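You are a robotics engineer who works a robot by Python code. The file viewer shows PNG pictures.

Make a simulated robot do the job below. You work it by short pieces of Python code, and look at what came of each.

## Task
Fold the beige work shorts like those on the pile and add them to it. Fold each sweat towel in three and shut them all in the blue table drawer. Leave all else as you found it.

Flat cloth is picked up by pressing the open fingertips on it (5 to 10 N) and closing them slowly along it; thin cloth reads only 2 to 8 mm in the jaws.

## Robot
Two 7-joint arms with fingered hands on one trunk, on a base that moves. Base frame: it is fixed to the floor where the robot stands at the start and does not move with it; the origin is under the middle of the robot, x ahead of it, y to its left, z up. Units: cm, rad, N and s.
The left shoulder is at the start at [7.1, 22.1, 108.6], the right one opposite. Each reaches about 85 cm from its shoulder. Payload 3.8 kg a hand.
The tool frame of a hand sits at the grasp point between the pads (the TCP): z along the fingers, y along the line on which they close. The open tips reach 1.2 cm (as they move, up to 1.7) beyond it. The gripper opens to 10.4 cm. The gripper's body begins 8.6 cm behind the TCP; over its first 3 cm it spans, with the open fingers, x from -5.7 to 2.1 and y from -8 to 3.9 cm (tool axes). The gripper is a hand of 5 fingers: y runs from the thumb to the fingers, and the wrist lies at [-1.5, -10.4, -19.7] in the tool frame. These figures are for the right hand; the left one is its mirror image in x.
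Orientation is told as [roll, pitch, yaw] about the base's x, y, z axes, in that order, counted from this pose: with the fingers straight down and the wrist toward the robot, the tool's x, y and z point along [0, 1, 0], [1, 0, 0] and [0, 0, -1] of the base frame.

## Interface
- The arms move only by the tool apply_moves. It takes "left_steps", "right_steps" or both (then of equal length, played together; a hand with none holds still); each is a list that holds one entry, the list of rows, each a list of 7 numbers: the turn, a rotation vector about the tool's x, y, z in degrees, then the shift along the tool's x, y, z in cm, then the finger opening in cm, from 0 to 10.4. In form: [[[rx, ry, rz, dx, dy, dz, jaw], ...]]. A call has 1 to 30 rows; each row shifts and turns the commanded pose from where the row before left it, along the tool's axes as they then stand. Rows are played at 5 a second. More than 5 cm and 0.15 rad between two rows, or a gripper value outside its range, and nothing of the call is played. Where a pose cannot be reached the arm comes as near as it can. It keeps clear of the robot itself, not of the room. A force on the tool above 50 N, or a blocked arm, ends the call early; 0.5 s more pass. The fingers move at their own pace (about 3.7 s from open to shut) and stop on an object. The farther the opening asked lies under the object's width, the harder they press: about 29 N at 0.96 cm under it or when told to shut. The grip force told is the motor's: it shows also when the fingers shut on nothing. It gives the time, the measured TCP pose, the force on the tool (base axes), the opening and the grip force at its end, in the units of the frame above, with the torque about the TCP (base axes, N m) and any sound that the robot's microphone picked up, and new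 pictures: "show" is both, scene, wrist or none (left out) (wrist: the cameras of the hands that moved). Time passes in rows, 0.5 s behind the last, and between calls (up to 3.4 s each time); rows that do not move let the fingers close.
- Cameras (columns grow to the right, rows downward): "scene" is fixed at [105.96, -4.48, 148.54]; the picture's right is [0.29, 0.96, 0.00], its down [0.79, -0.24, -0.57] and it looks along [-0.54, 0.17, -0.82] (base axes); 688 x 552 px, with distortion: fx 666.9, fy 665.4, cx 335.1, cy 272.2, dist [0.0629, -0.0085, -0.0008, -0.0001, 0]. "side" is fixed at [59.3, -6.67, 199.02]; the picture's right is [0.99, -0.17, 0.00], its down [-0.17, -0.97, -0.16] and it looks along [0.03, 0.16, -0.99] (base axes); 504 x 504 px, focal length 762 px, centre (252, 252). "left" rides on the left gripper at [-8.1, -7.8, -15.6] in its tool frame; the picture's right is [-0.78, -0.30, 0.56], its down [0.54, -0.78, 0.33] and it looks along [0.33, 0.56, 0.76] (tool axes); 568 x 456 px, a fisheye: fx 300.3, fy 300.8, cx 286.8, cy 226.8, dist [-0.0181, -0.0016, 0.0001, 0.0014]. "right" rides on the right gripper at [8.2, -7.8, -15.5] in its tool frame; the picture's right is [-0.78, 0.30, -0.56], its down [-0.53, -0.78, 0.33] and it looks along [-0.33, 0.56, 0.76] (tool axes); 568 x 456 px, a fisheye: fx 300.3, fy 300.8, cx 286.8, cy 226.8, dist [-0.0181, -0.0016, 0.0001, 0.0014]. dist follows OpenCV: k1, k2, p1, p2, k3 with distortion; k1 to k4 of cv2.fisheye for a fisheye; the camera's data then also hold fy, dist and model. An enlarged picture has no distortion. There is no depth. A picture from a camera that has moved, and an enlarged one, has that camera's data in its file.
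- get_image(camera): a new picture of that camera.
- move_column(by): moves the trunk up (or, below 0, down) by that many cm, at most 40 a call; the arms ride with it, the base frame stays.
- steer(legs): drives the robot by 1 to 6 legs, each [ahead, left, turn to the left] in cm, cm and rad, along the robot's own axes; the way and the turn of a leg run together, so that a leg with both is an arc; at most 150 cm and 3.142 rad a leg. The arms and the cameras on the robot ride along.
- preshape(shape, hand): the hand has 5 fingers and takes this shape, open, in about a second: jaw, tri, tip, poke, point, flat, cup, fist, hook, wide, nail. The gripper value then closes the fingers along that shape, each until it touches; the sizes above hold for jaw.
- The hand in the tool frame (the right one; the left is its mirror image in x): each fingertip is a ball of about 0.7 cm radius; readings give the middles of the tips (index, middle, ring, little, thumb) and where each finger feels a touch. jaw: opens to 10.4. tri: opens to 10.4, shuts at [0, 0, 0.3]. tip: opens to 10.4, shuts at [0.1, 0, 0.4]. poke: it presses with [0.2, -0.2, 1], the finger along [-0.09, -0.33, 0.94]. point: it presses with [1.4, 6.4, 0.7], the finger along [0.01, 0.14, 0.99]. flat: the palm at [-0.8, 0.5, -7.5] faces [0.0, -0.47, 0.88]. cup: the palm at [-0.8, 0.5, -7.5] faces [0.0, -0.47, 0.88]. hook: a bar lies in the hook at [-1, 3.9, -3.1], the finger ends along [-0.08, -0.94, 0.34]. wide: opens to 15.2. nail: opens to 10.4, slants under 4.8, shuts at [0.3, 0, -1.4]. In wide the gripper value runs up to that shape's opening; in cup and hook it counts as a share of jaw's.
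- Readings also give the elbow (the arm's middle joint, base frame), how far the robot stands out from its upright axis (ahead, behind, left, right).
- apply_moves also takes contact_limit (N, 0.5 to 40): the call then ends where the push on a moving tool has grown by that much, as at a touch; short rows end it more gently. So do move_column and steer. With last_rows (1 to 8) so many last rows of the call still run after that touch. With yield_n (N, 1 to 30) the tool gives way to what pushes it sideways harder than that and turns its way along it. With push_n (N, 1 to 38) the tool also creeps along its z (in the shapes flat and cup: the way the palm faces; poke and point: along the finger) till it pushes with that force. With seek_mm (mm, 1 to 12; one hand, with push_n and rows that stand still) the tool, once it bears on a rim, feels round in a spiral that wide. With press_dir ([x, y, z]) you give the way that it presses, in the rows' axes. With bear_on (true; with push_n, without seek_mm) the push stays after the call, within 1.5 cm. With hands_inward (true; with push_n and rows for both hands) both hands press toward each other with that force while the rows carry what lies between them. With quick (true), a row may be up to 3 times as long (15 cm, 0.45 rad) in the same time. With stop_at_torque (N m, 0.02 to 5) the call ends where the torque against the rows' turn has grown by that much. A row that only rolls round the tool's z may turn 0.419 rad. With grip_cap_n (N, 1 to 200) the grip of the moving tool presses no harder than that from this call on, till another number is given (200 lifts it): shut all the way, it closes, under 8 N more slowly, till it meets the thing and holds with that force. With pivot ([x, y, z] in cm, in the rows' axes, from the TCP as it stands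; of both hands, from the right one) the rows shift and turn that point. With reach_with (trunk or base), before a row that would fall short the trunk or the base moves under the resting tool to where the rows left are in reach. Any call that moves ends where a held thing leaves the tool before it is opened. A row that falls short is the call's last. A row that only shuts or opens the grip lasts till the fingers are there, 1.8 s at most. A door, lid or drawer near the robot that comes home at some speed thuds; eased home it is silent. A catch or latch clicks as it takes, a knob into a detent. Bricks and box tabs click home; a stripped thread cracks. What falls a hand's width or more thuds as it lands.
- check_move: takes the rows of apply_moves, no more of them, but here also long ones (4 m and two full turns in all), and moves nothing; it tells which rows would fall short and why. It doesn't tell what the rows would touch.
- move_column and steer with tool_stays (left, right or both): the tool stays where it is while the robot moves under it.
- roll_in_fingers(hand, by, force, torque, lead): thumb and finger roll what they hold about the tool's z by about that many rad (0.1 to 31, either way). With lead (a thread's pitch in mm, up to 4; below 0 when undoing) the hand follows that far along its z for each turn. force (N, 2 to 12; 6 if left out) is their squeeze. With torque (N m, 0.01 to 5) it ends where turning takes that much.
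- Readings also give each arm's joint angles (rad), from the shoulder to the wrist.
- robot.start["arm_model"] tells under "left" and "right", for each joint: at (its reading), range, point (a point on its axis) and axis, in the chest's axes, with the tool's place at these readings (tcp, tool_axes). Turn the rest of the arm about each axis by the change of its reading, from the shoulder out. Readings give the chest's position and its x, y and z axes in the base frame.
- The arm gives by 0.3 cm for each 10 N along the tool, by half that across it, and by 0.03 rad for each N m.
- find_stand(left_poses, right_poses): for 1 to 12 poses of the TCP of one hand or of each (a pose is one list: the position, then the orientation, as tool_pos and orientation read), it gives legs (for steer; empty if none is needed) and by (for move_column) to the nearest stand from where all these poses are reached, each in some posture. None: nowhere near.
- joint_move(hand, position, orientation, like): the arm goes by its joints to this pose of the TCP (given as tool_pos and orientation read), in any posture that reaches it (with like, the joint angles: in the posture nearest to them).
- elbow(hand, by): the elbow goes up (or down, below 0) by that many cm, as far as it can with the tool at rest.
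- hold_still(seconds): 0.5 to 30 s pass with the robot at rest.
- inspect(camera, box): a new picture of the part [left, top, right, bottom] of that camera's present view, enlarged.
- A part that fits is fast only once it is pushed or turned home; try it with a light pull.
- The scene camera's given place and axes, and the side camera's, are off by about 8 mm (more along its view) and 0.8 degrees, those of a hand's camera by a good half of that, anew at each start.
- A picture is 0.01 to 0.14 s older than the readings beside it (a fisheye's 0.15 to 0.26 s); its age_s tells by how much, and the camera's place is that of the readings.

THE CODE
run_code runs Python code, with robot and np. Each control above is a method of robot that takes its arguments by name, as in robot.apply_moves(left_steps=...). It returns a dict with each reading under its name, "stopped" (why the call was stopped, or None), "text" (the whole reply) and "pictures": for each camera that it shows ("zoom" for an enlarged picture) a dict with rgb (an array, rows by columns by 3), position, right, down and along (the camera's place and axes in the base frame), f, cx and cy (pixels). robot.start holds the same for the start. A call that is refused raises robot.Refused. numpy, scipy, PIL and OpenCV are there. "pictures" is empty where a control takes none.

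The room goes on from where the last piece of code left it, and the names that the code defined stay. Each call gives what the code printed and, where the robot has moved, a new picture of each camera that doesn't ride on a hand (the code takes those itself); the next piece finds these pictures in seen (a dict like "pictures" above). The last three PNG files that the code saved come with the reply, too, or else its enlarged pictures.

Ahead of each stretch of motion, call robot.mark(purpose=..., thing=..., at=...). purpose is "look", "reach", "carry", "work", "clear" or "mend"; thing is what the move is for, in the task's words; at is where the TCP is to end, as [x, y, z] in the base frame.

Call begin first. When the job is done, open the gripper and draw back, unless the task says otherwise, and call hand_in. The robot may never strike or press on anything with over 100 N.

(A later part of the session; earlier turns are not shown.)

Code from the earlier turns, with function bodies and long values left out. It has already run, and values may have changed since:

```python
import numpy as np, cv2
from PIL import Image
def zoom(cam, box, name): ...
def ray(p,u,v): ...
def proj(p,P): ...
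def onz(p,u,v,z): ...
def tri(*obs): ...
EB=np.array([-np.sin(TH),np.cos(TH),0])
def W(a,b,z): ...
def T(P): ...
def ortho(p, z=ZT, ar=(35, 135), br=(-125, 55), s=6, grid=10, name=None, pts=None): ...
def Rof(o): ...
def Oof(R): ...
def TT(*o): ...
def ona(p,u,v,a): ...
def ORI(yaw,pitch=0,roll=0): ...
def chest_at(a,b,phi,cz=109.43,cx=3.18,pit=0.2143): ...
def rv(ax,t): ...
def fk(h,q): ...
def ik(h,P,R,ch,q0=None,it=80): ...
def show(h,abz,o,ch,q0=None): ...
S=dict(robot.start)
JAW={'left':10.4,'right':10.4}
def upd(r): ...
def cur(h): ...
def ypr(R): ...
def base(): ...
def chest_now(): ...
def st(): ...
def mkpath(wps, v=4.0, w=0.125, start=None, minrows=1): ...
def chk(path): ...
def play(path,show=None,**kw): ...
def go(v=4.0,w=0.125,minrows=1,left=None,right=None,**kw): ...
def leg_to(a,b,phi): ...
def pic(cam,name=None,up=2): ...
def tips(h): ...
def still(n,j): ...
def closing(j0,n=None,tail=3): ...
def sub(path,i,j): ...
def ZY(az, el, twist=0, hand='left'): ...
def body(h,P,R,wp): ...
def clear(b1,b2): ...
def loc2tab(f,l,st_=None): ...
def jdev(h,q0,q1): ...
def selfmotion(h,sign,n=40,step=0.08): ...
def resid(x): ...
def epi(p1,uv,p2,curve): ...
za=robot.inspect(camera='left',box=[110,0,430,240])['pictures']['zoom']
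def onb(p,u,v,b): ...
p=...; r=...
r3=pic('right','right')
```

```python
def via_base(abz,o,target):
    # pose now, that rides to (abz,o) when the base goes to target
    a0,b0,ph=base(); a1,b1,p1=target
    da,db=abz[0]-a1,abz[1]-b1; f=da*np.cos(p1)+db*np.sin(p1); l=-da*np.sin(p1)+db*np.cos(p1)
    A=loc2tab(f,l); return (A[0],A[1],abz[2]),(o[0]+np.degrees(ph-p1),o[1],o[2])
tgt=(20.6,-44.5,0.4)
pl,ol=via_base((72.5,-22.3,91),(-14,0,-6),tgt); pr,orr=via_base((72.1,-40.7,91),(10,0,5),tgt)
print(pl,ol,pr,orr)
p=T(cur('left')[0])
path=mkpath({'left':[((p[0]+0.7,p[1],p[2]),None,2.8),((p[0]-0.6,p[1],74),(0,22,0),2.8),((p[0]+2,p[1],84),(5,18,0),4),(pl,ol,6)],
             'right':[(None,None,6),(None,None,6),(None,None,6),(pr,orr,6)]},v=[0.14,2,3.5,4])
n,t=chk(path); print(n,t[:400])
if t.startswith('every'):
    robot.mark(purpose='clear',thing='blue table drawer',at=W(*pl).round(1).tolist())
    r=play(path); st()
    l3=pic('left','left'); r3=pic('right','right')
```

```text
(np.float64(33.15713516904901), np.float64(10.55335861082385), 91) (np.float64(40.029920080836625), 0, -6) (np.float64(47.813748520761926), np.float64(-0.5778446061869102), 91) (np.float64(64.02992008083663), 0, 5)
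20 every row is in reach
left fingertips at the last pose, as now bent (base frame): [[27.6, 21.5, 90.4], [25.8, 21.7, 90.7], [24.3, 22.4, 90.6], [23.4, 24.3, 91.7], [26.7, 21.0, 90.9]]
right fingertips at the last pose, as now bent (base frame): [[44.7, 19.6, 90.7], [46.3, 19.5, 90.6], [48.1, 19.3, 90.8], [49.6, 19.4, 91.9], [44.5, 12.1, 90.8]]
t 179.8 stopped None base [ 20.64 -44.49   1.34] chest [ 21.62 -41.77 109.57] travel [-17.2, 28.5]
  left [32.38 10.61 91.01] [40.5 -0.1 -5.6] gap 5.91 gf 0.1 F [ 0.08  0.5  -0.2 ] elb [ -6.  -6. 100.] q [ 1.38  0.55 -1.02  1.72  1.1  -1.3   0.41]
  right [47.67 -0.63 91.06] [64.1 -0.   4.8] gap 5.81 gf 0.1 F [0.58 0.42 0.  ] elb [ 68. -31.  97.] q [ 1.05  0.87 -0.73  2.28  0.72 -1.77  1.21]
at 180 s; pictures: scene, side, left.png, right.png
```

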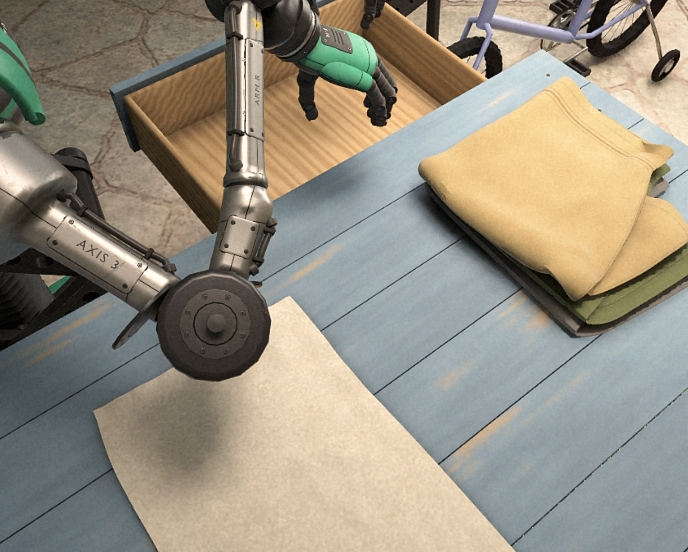

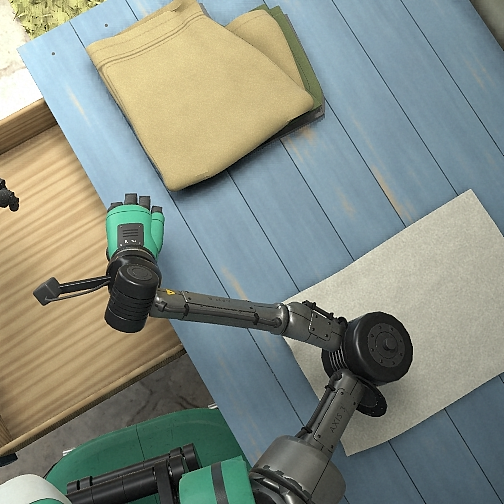

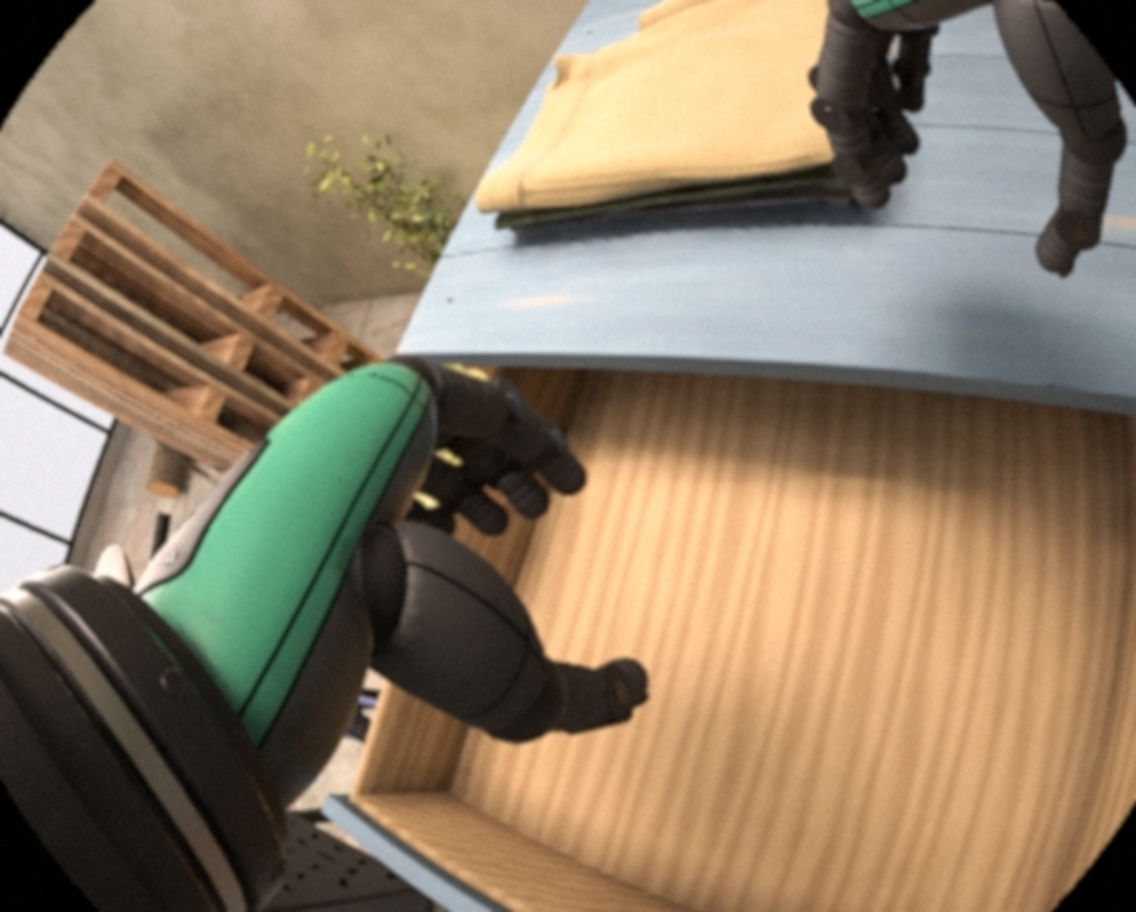

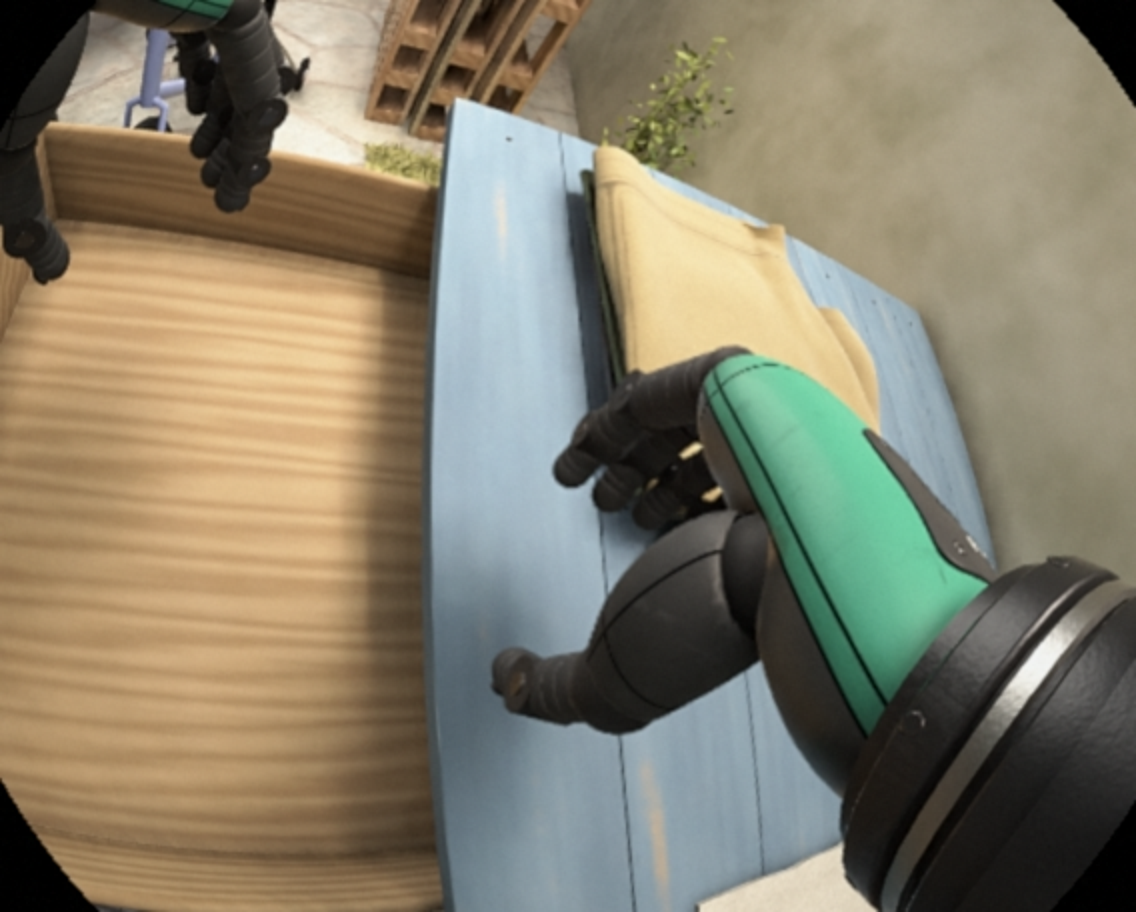

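```python
print('floor corner',TT((l3,225,396),(r3,27.5,109)),'rim corner',TT((l3,179,396.5),(r3,24,65)))
robot.mark(purpose='reach',thing='white sweat towel',at=W(72.5,-22.3,81.5).round(1).tolist())
r=upd(robot.steer(legs=[leg_to(*tgt)])); st()
l3=pic('left'); r3=pic('right')
ortho(l3,80.4,ar=(55,105),br=(-55,-10),s=12,grid=5,name='o1',pts=tips('left')+tips('right'))
ortho(r3,80.4,ar=(55,105),br=(-55,-10),s=12,grid=5,name='o2',pts=tips('left')+tips('right'))
```

```text
floor corner (array([11.38, 33.17, 63.01]), [0.64, 0.64]) rim corner (array([ 8.72, 38.31, 69.35]), [0.71, 0.71])
t 182.4 stopped None base [ 21.21 -44.68   0.42] chest [ 23.78 -43.64 109.6 ] travel [-17.2, 28.4]
  left [ 72.34 -21.16  90.94] [-13.1  -0.   -5.7] gap 5.94 gf 0.0 F [ 0.28 -0.1  -0.1 ] elb [ 36.   0. 100.] q [ 1.38  0.55 -1.02  1.72  1.1  -1.29  0.41]
  right [ 72.34 -40.22  91.08] [10.5 -0.   4.9] gap 5.81 gf 0.1 F [ 0.62 -0.34 -0.2 ] elb [ 60. -75.  97.] q [ 1.04  0.87 -0.73  2.28  0.72 -1.77  1.21]
at 182 s; pictures: scene, side, o1.png, o2.png
```

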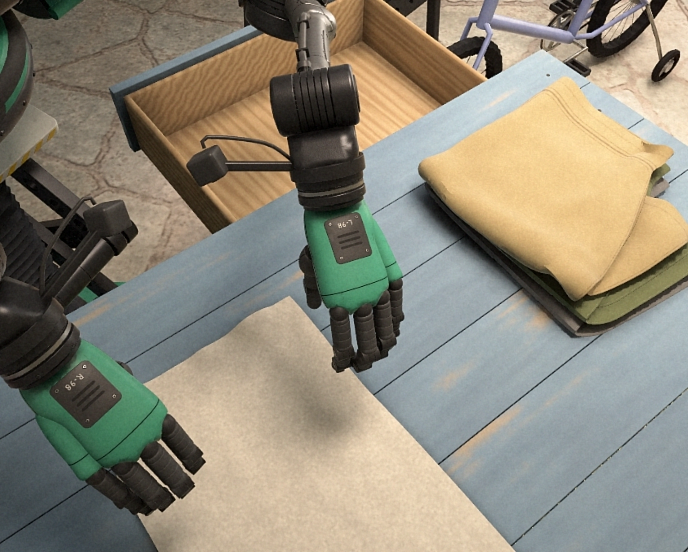

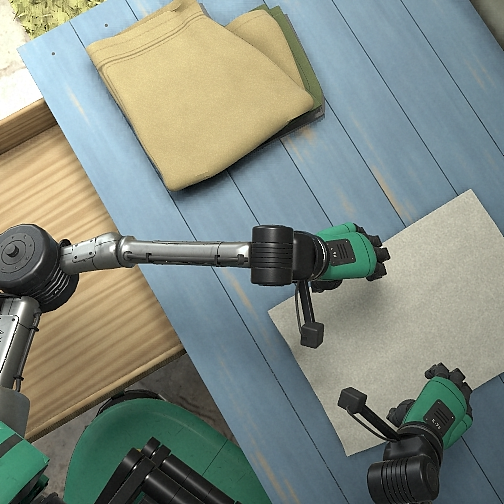

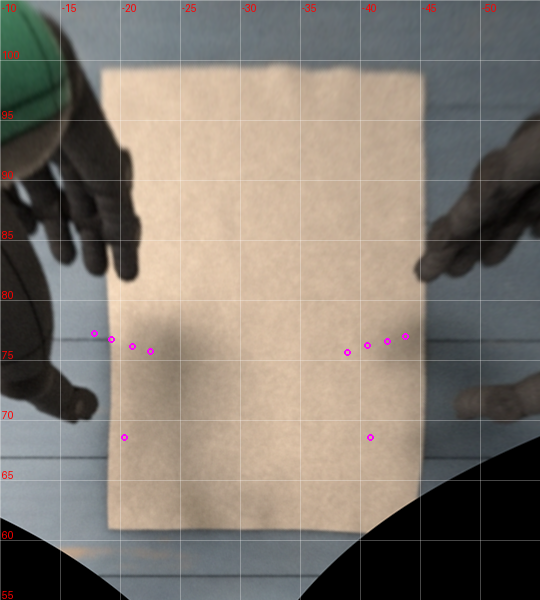

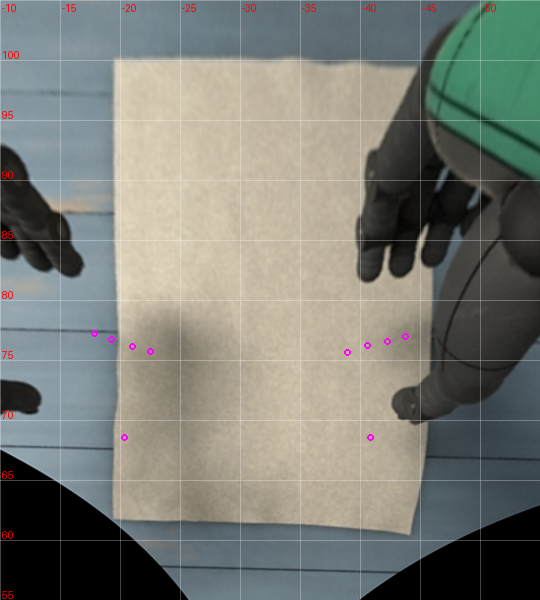

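```python
path=mkpath({'left':[((72.6,-23.2,82.4),(-13,0,-5),6)],'right':[((72.3,-41.2,82.4),(10,0,5),6)]},v=2.2)
n,t=chk(path); print(n,t[:200])
if t.startswith('every'):
    r=play(path)
    c=still(5,6)+closing(6,13,3)
    r=upd(robot.apply_moves(left_steps=[c],right_steps=[c],push_n=7)); JAW.update(left=0,right=0); st()
    l3=pic('left','left'); r3=pic('right','right')
```

```text
4 every row is in reach
left fingertips at the last pose, as now bent (base frame): [[79.8, 3.2, 82.0], [79.6, 4.9, 81.9], [79.5, 6.6, 82.1], [79.5, 8.1, 83.2], [72.3, 2.9, 82.1]]
right fingertips at th
t 191.2 stopped None base [ 21.19 -44.69   0.42] chest [ 23.62 -43.66 109.6 ] travel [-17.2, 28.4]
  left [ 72.55 -23.51  81.53] [-13.3   0.5  -5. ] gap 1.0 gf 28.8 F [ 1.76 -3.32  7.  ] elb [35. -1. 96.] q [ 1.22  0.51 -1.11  1.7   0.92 -1.14  0.43]
  right [ 72.26 -41.06  81.71] [9.9 0.5 5.2] gap 0.49 gf 29.2 F [0.93 0.51 7.5 ] elb [ 57. -78.  94.] q [ 0.82  0.95 -0.81  2.27  0.52 -1.53  1.26]
at 191 s; pictures: scene, side, left.png, right.png
```

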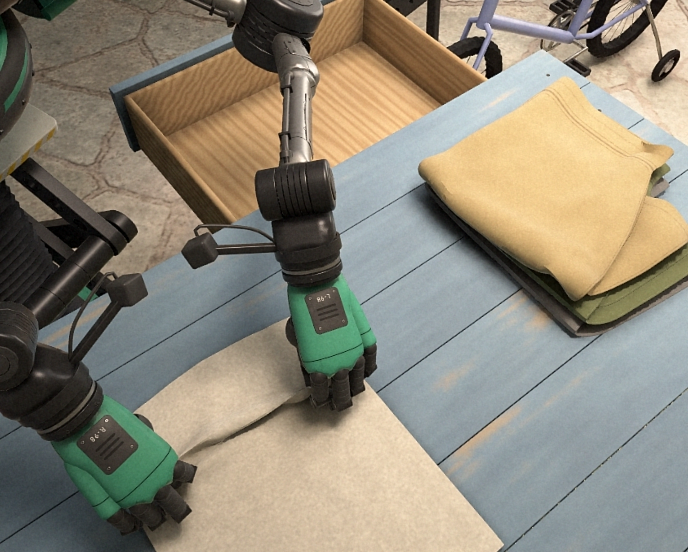

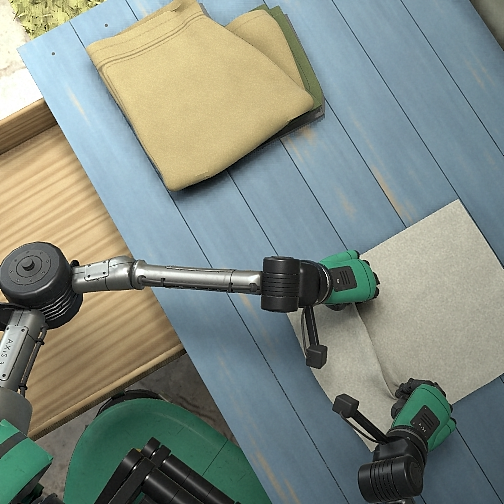

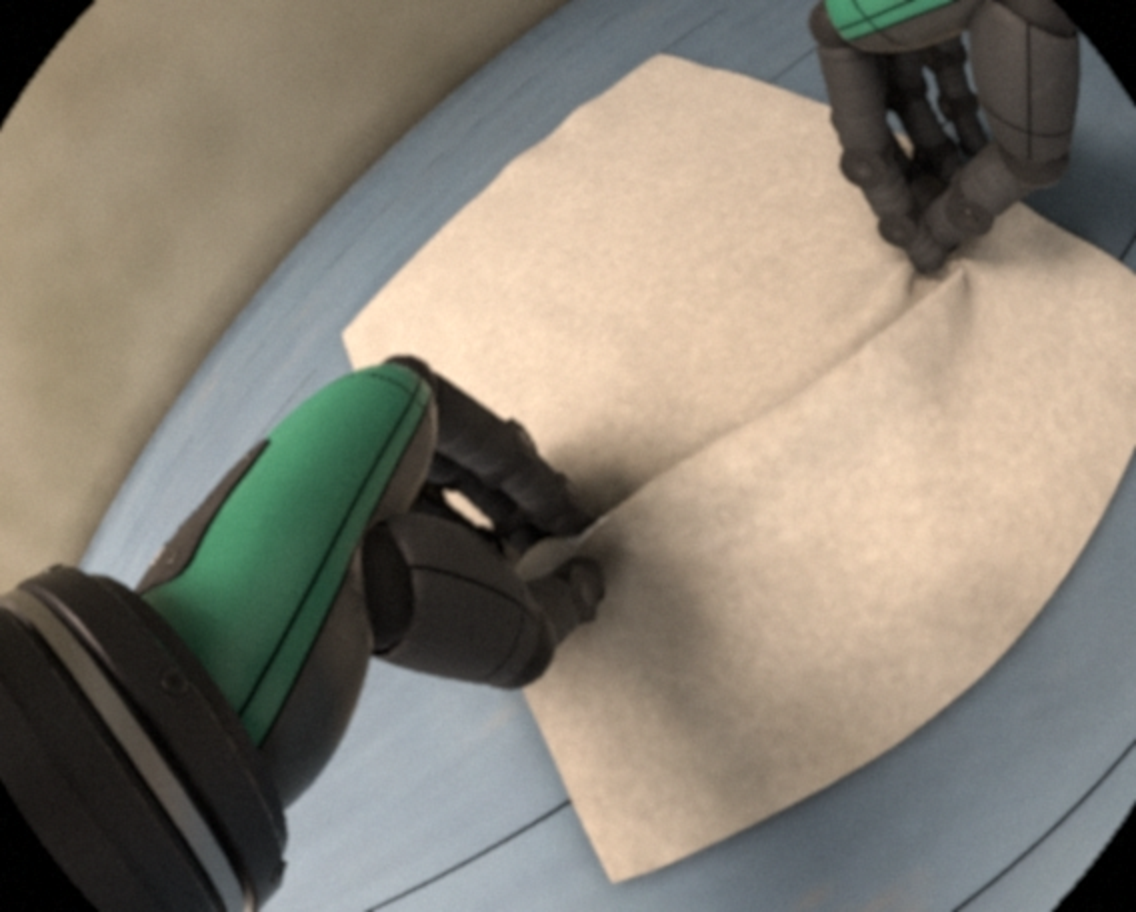

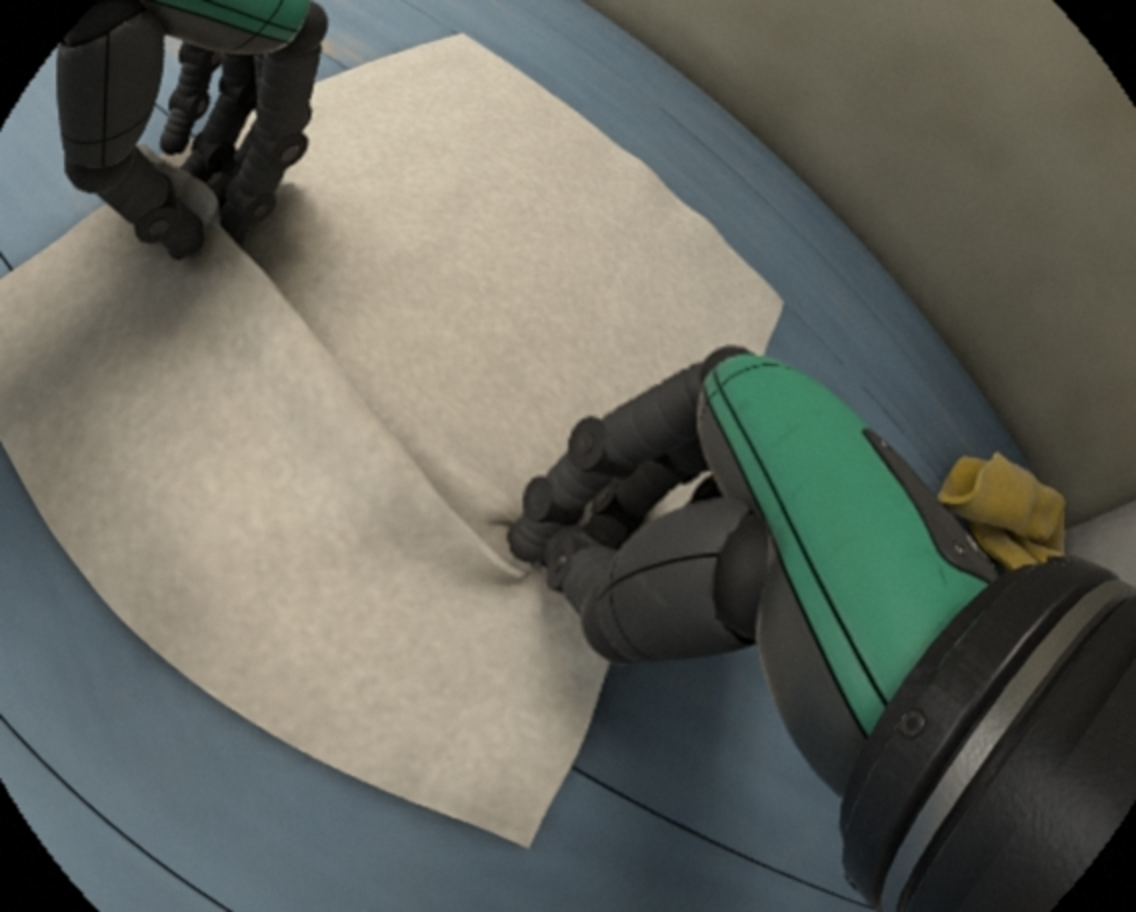

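```python
za=zoom('right',[215,215,355,355],'z1')
zb=zoom('left',[420,70,520,170],'z2')
zc=zoom('scene',[90,430,240,552],'z3')
print(S['right_fingertips'],S['left_fingertips'])
print([l for l in S['text'].split('\n') if 'touch' in l])
```

```text
[[1.13, 0.24, 0.14], [-0.96, 1.32, 0.35], [-2.84, 0.73, 0.14], [-4.28, 0.76, -1.23], [0.28, 0.48, -0.21]] [[-0.27, 1.25, 0.36], [1.16, 1.35, 0.34], [2.74, 0.88, -0.02], [4.25, 0.86, -1.24], [-0.06, -0.17, -0.07]]
[]
at 191 s; pictures: z1.png, z2.png, z3.png
```

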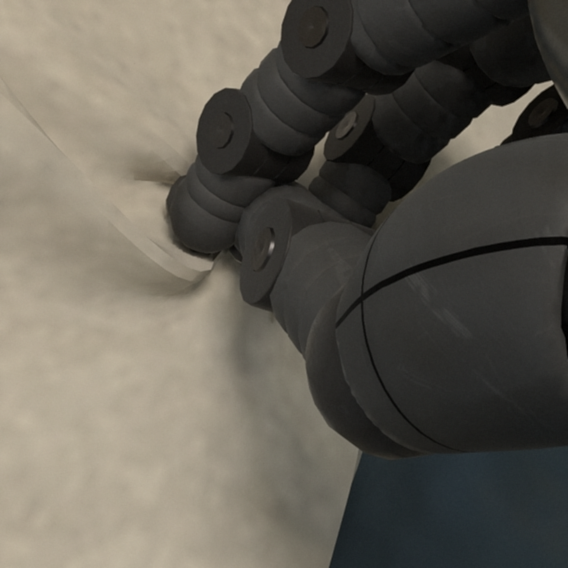

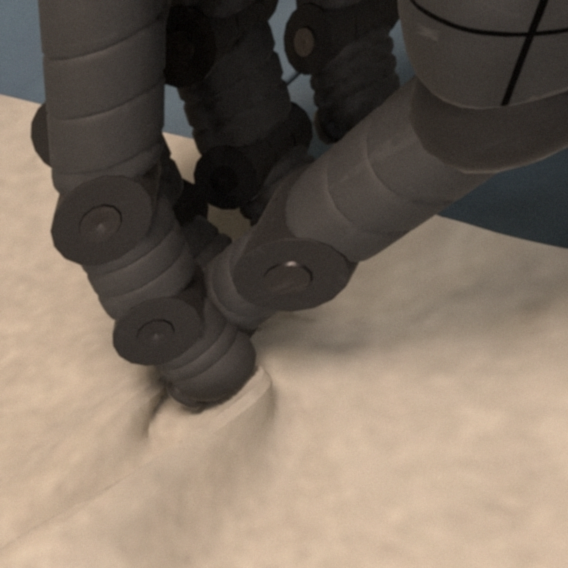

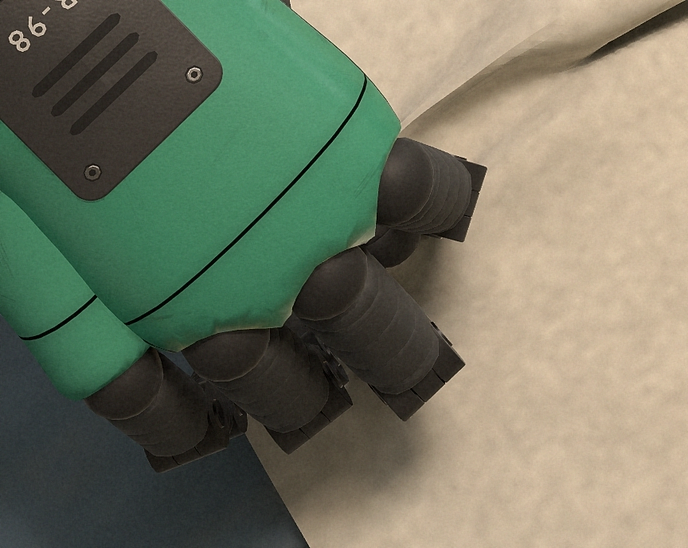

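```python
robot.mark(purpose='mend',thing='white sweat towel',at=W(72,-41.2,81.6).round(1).tolist())
go(right=[((72.2,-41.1,83.2),None,0.8),((71.5,-41.2,83.4),(9,3,2),7)],v=[0.8,0.07]); st()
l3=pic('left'); r3=pic('right','right')
ortho(r3,80.4,ar=(55,105),br=(-55,-10),s=12,grid=5,name='o2',pts=tips('left')+tips('right'))
ortho(l3,80.4,ar=(55,105),br=(-55,-10),s=12,grid=5,name='o1',pts=tips('left')+tips('right'))
```

```text
t 195.3 stopped None base [ 21.21 -44.68   0.42] chest [ 23.68 -43.64 109.6 ] travel [-17.2, 28.4]
  left [ 72.59 -23.42  81.51] [-13.2   0.5  -4.9] gap 0.86 gf 29.1 F [ 1.1  -2.22  7.4 ] elb [35. -1. 96.] q [ 1.22  0.51 -1.11  1.7   0.92 -1.14  0.43]
  right [ 71.51 -41.19  82.98] [9.  2.7 1.9] gap 7.05 gf 0.1 F [ 0.56 -0.21  0.  ] elb [ 57. -77.  94.] q [ 0.86  0.92 -0.84  2.31  0.46 -1.65  1.27]
at 195 s; pictures: scene, side, right.png, o2.png, o1.png
```

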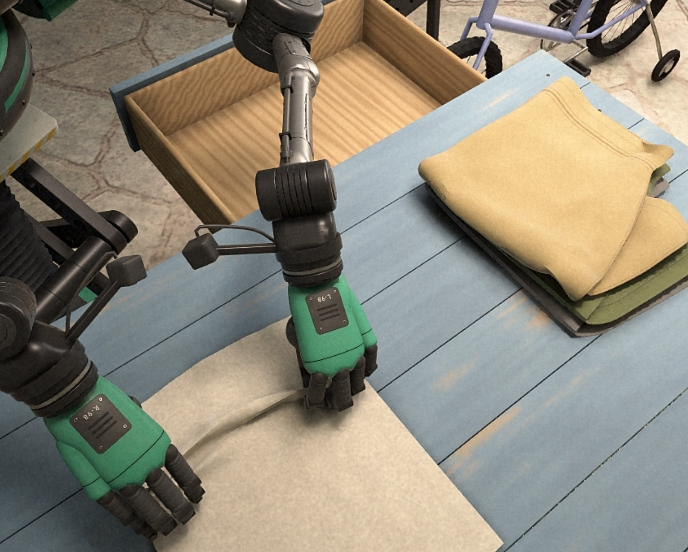

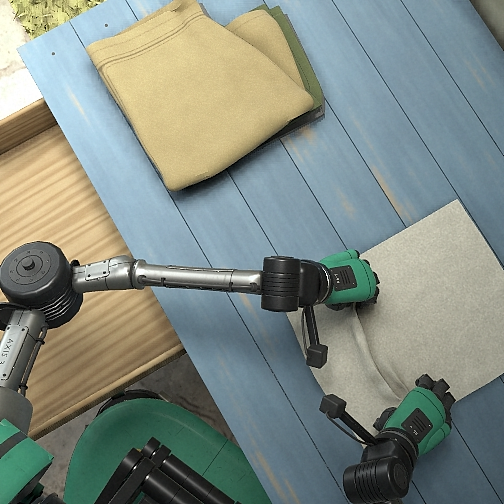

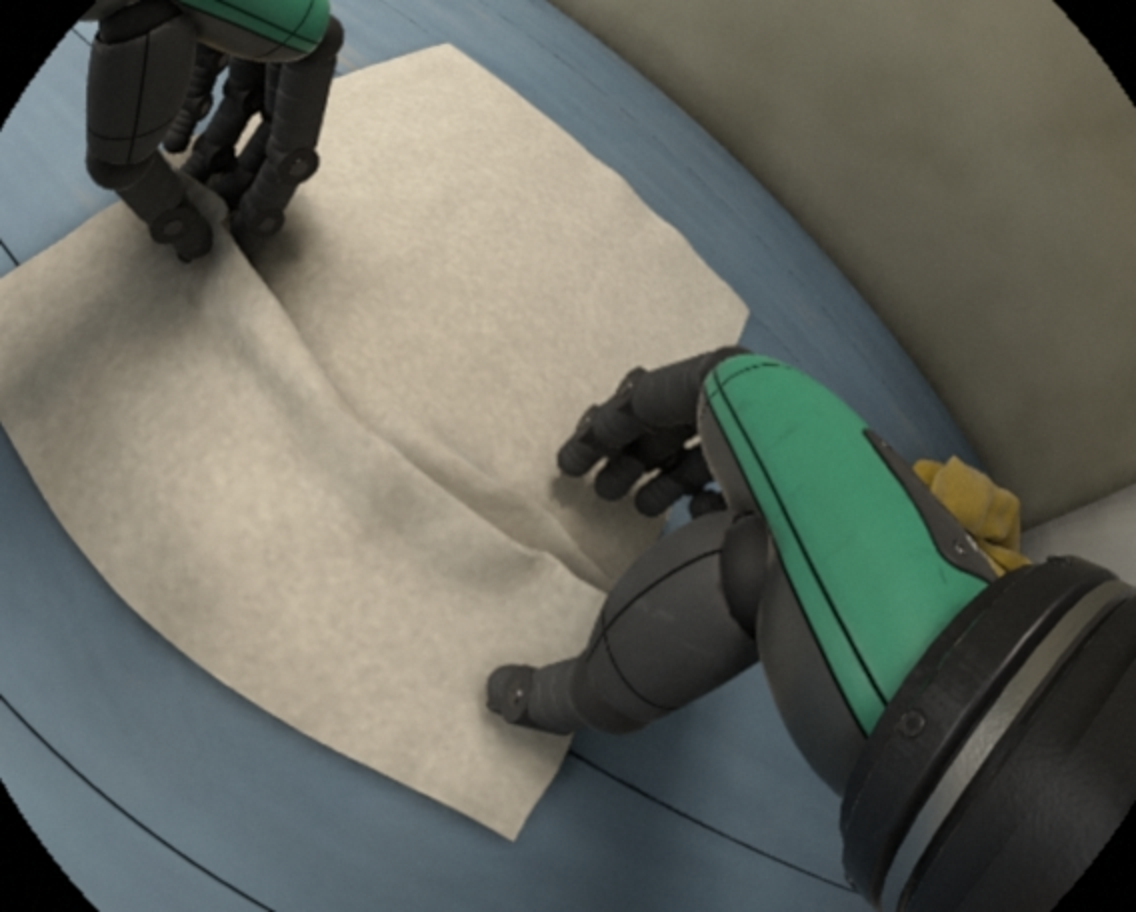

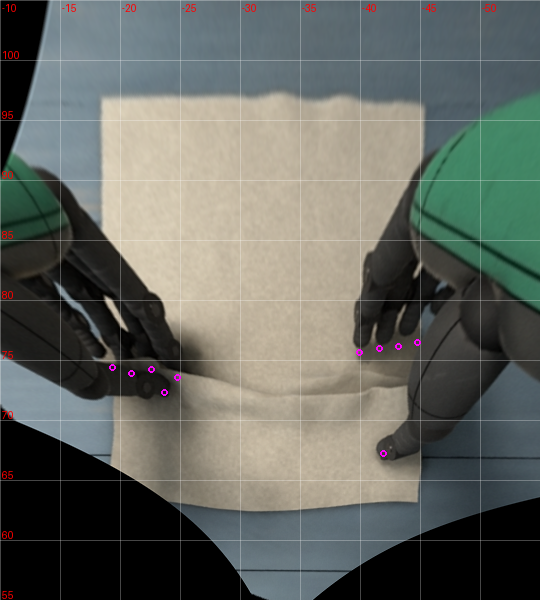

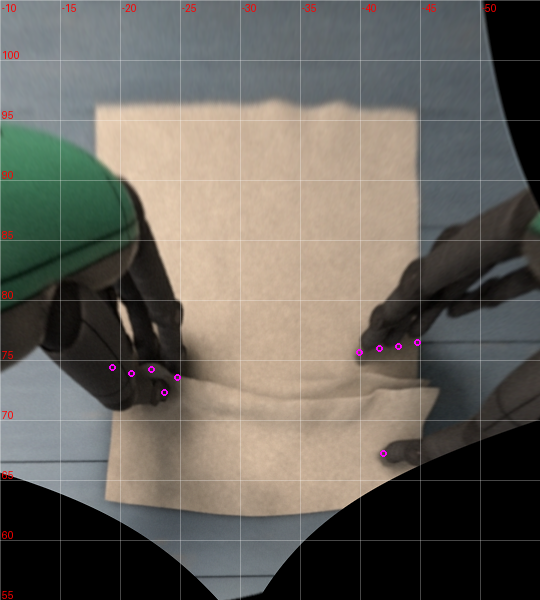

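```python
za=zoom('right',[215,200,355,340],'z1')
zb=zoom('left',[410,70,540,200],'z2')
```

```text
at 195 s; pictures: z1.png, z2.png
```

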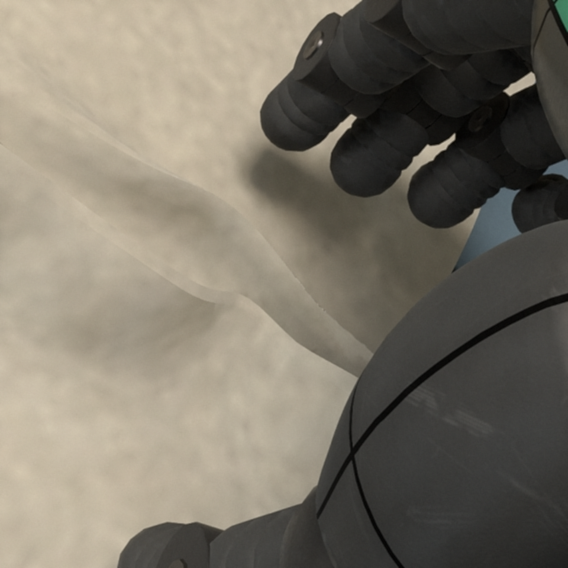

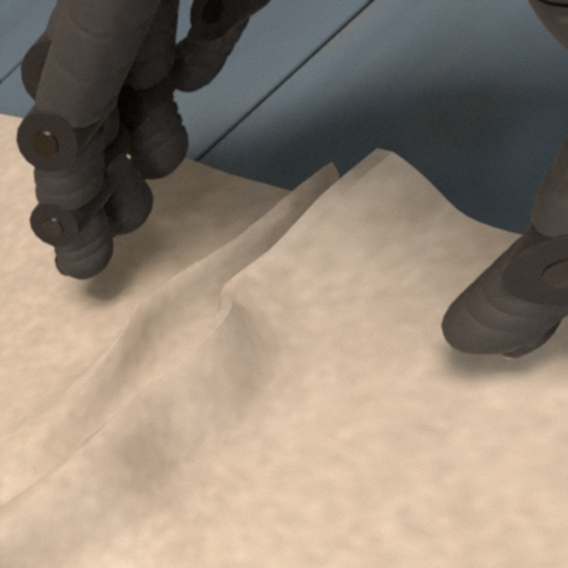

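```python
go(right=[((71.9,-41.2,82.3),(9,2,2),5)],v=0.3)
rows=still(4,5)+[[0,0,0,0,0,0,float(j)] for j in np.linspace(5,9.8,11)[1:]]+still(1,9.8)
r=upd(robot.apply_moves(right_steps=[rows],push_n=5)); JAW['right']=9.8; st()
l3=pic('left'); r3=pic('right','right')
ortho(r3,80.4,ar=(55,105),br=(-55,-10),s=12,grid=5,name='o2',pts=tips('left')+tips('right'))
zb=zoom('left',[400,60,560,220],'z2')
```

```text
t 204.6 stopped None base [ 21.21 -44.68   0.42] chest [ 23.65 -43.61 109.6 ] travel [-17.2, 28.4]
  left [ 72.59 -23.28  81.5 ] [-13.1   0.5  -4.8] gap 0.86 gf 29.2 F [ 1.88 -0.69  6.9 ] elb [35. -1. 96.] q [ 1.23  0.51 -1.11  1.7   0.92 -1.14  0.43]
  right [ 71.94 -41.17  81.6 ] [8.9 1.9 2. ] gap 9.04 gf 0.0 F [-0.01 -0.32  4.6 ] elb [ 57. -77.  94.] q [ 0.83  0.91 -0.85  2.28  0.44 -1.61  1.27]
at 206 s; pictures: scene, side, right.png, o2.png, z2.png
```

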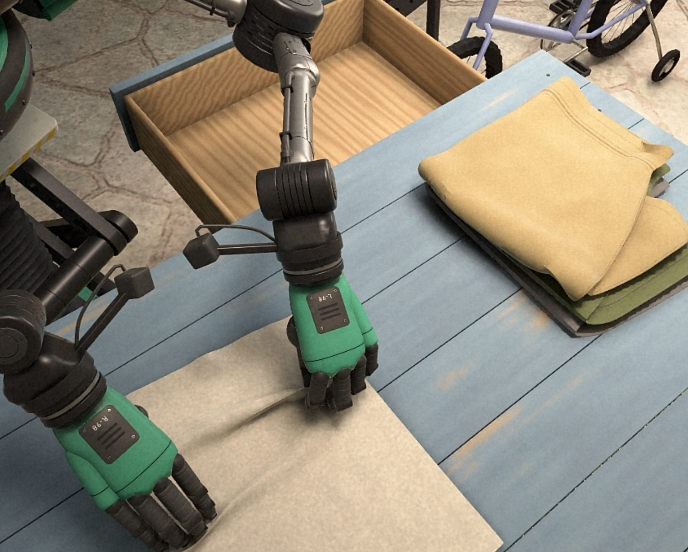

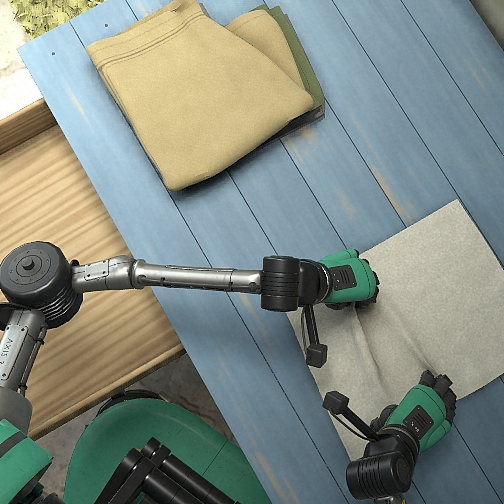

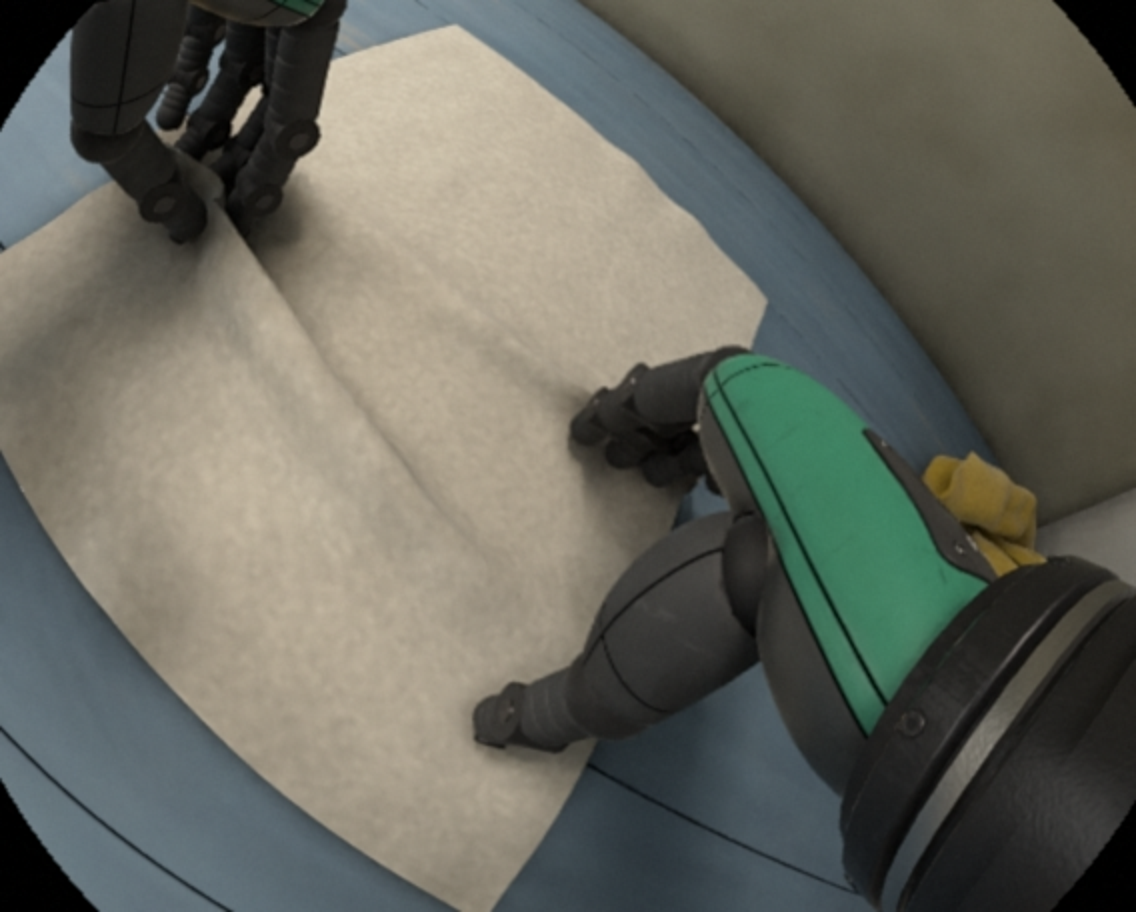

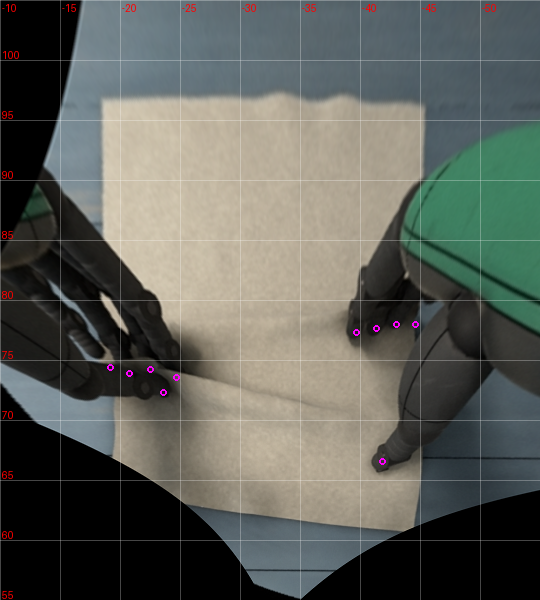

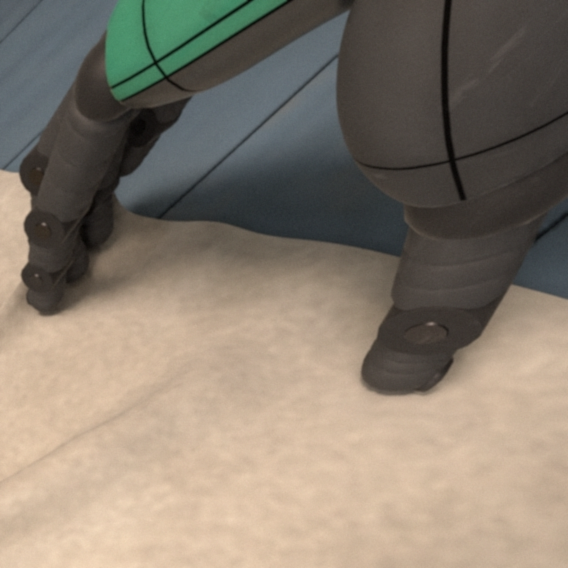

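```python
st()
ps=pic('side','side.png'); pr=pic('right','right.png'); pl=pic('left','left.png')
```

```text
t 204.6 stopped None base [ 21.21 -44.68   0.42] chest [ 23.65 -43.61 109.6 ] travel [-17.2, 28.4]
  left [ 72.59 -23.28  81.5 ] [-13.1   0.5  -4.8] gap 0.86 gf 29.2 F [ 1.88 -0.69  6.9 ] elb [35. -1. 96.] q [ 1.23  0.51 -1.11  1.7   0.92 -1.14  0.43]
  right [ 71.94 -41.17  81.6 ] [8.9 1.9 2. ] gap 9.04 gf 0.0 F [-0.01 -0.32  4.6 ] elb [ 57. -77.  94.] q [ 0.83  0.91 -0.85  2.28  0.44 -1.61  1.27]
at 209 s; pictures: side.png.png, right.png.png, left.png.png
```

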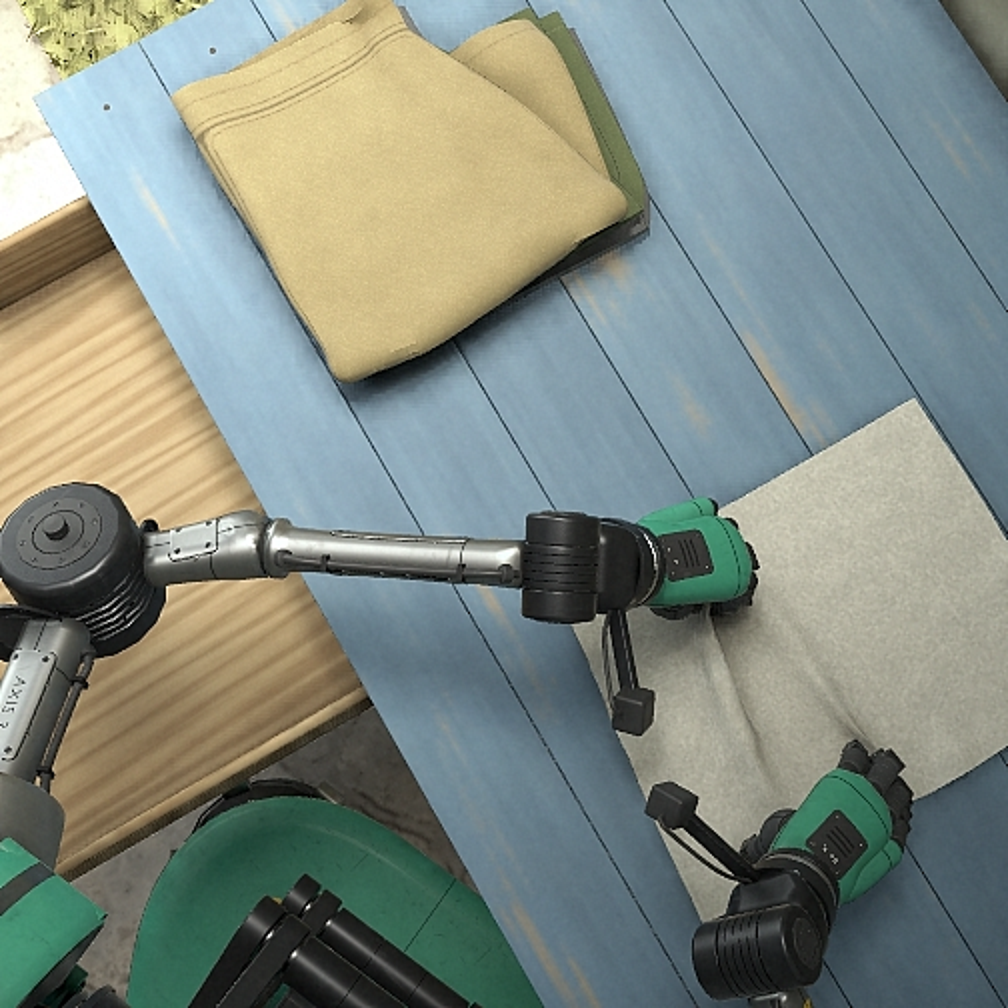

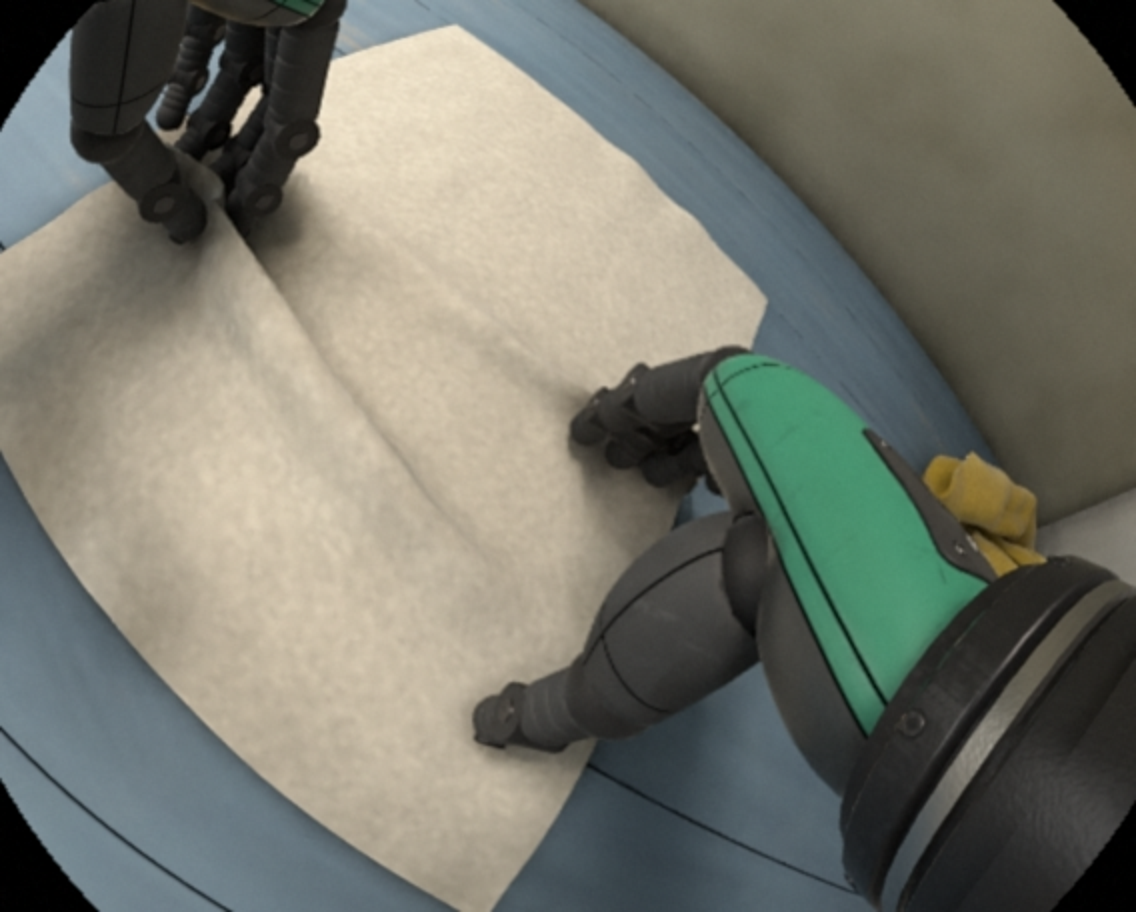

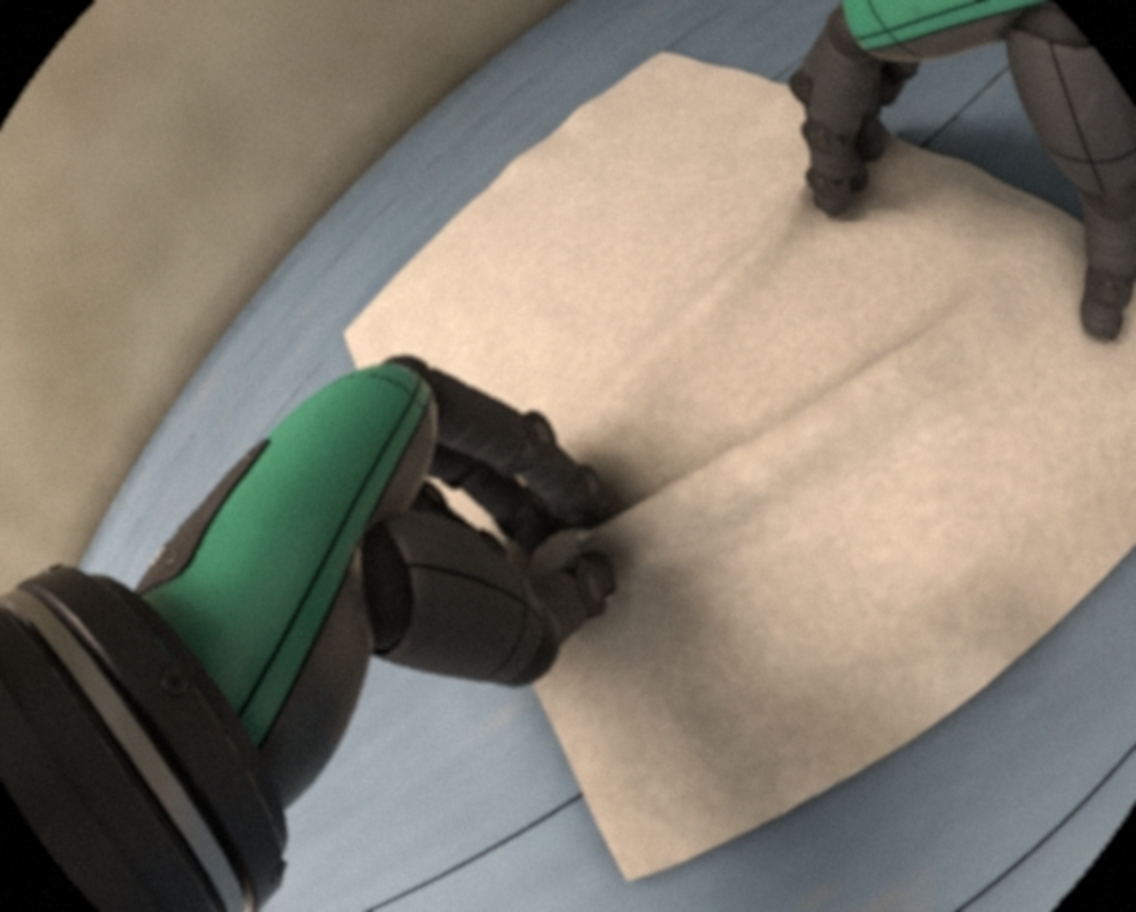

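```python
o1=ortho(pr,80.5,(55,102),(-52,-12),s=12,grid=5)
o2=ortho(pl,80.5,(55,102),(-52,-12),s=12,grid=5)
o3=ortho(ps,80.5,(55,102),(-52,-12),s=12,grid=5)
Image.fromarray(np.hstack([o1,o2,o3])).save('o.png')
print(tips('right')); print(tips('left'))
```

```text
[array([ 77.29, -39.73,  81.53]), array([ 77.64, -41.34,  81.35]), array([ 77.97, -43.02,  81.59]), array([ 77.99, -44.65,  83.45]), array([ 66.55, -41.91,  81.24])]
[array([ 73.57, -24.67,  81.19]), array([ 74.23, -22.54,  81.01]), array([ 73.9 , -20.83,  81.25]), array([ 74.35, -19.22,  82.29]), array([ 72.27, -23.59,  81.52])]
at 209 s; pictures: o.png
```

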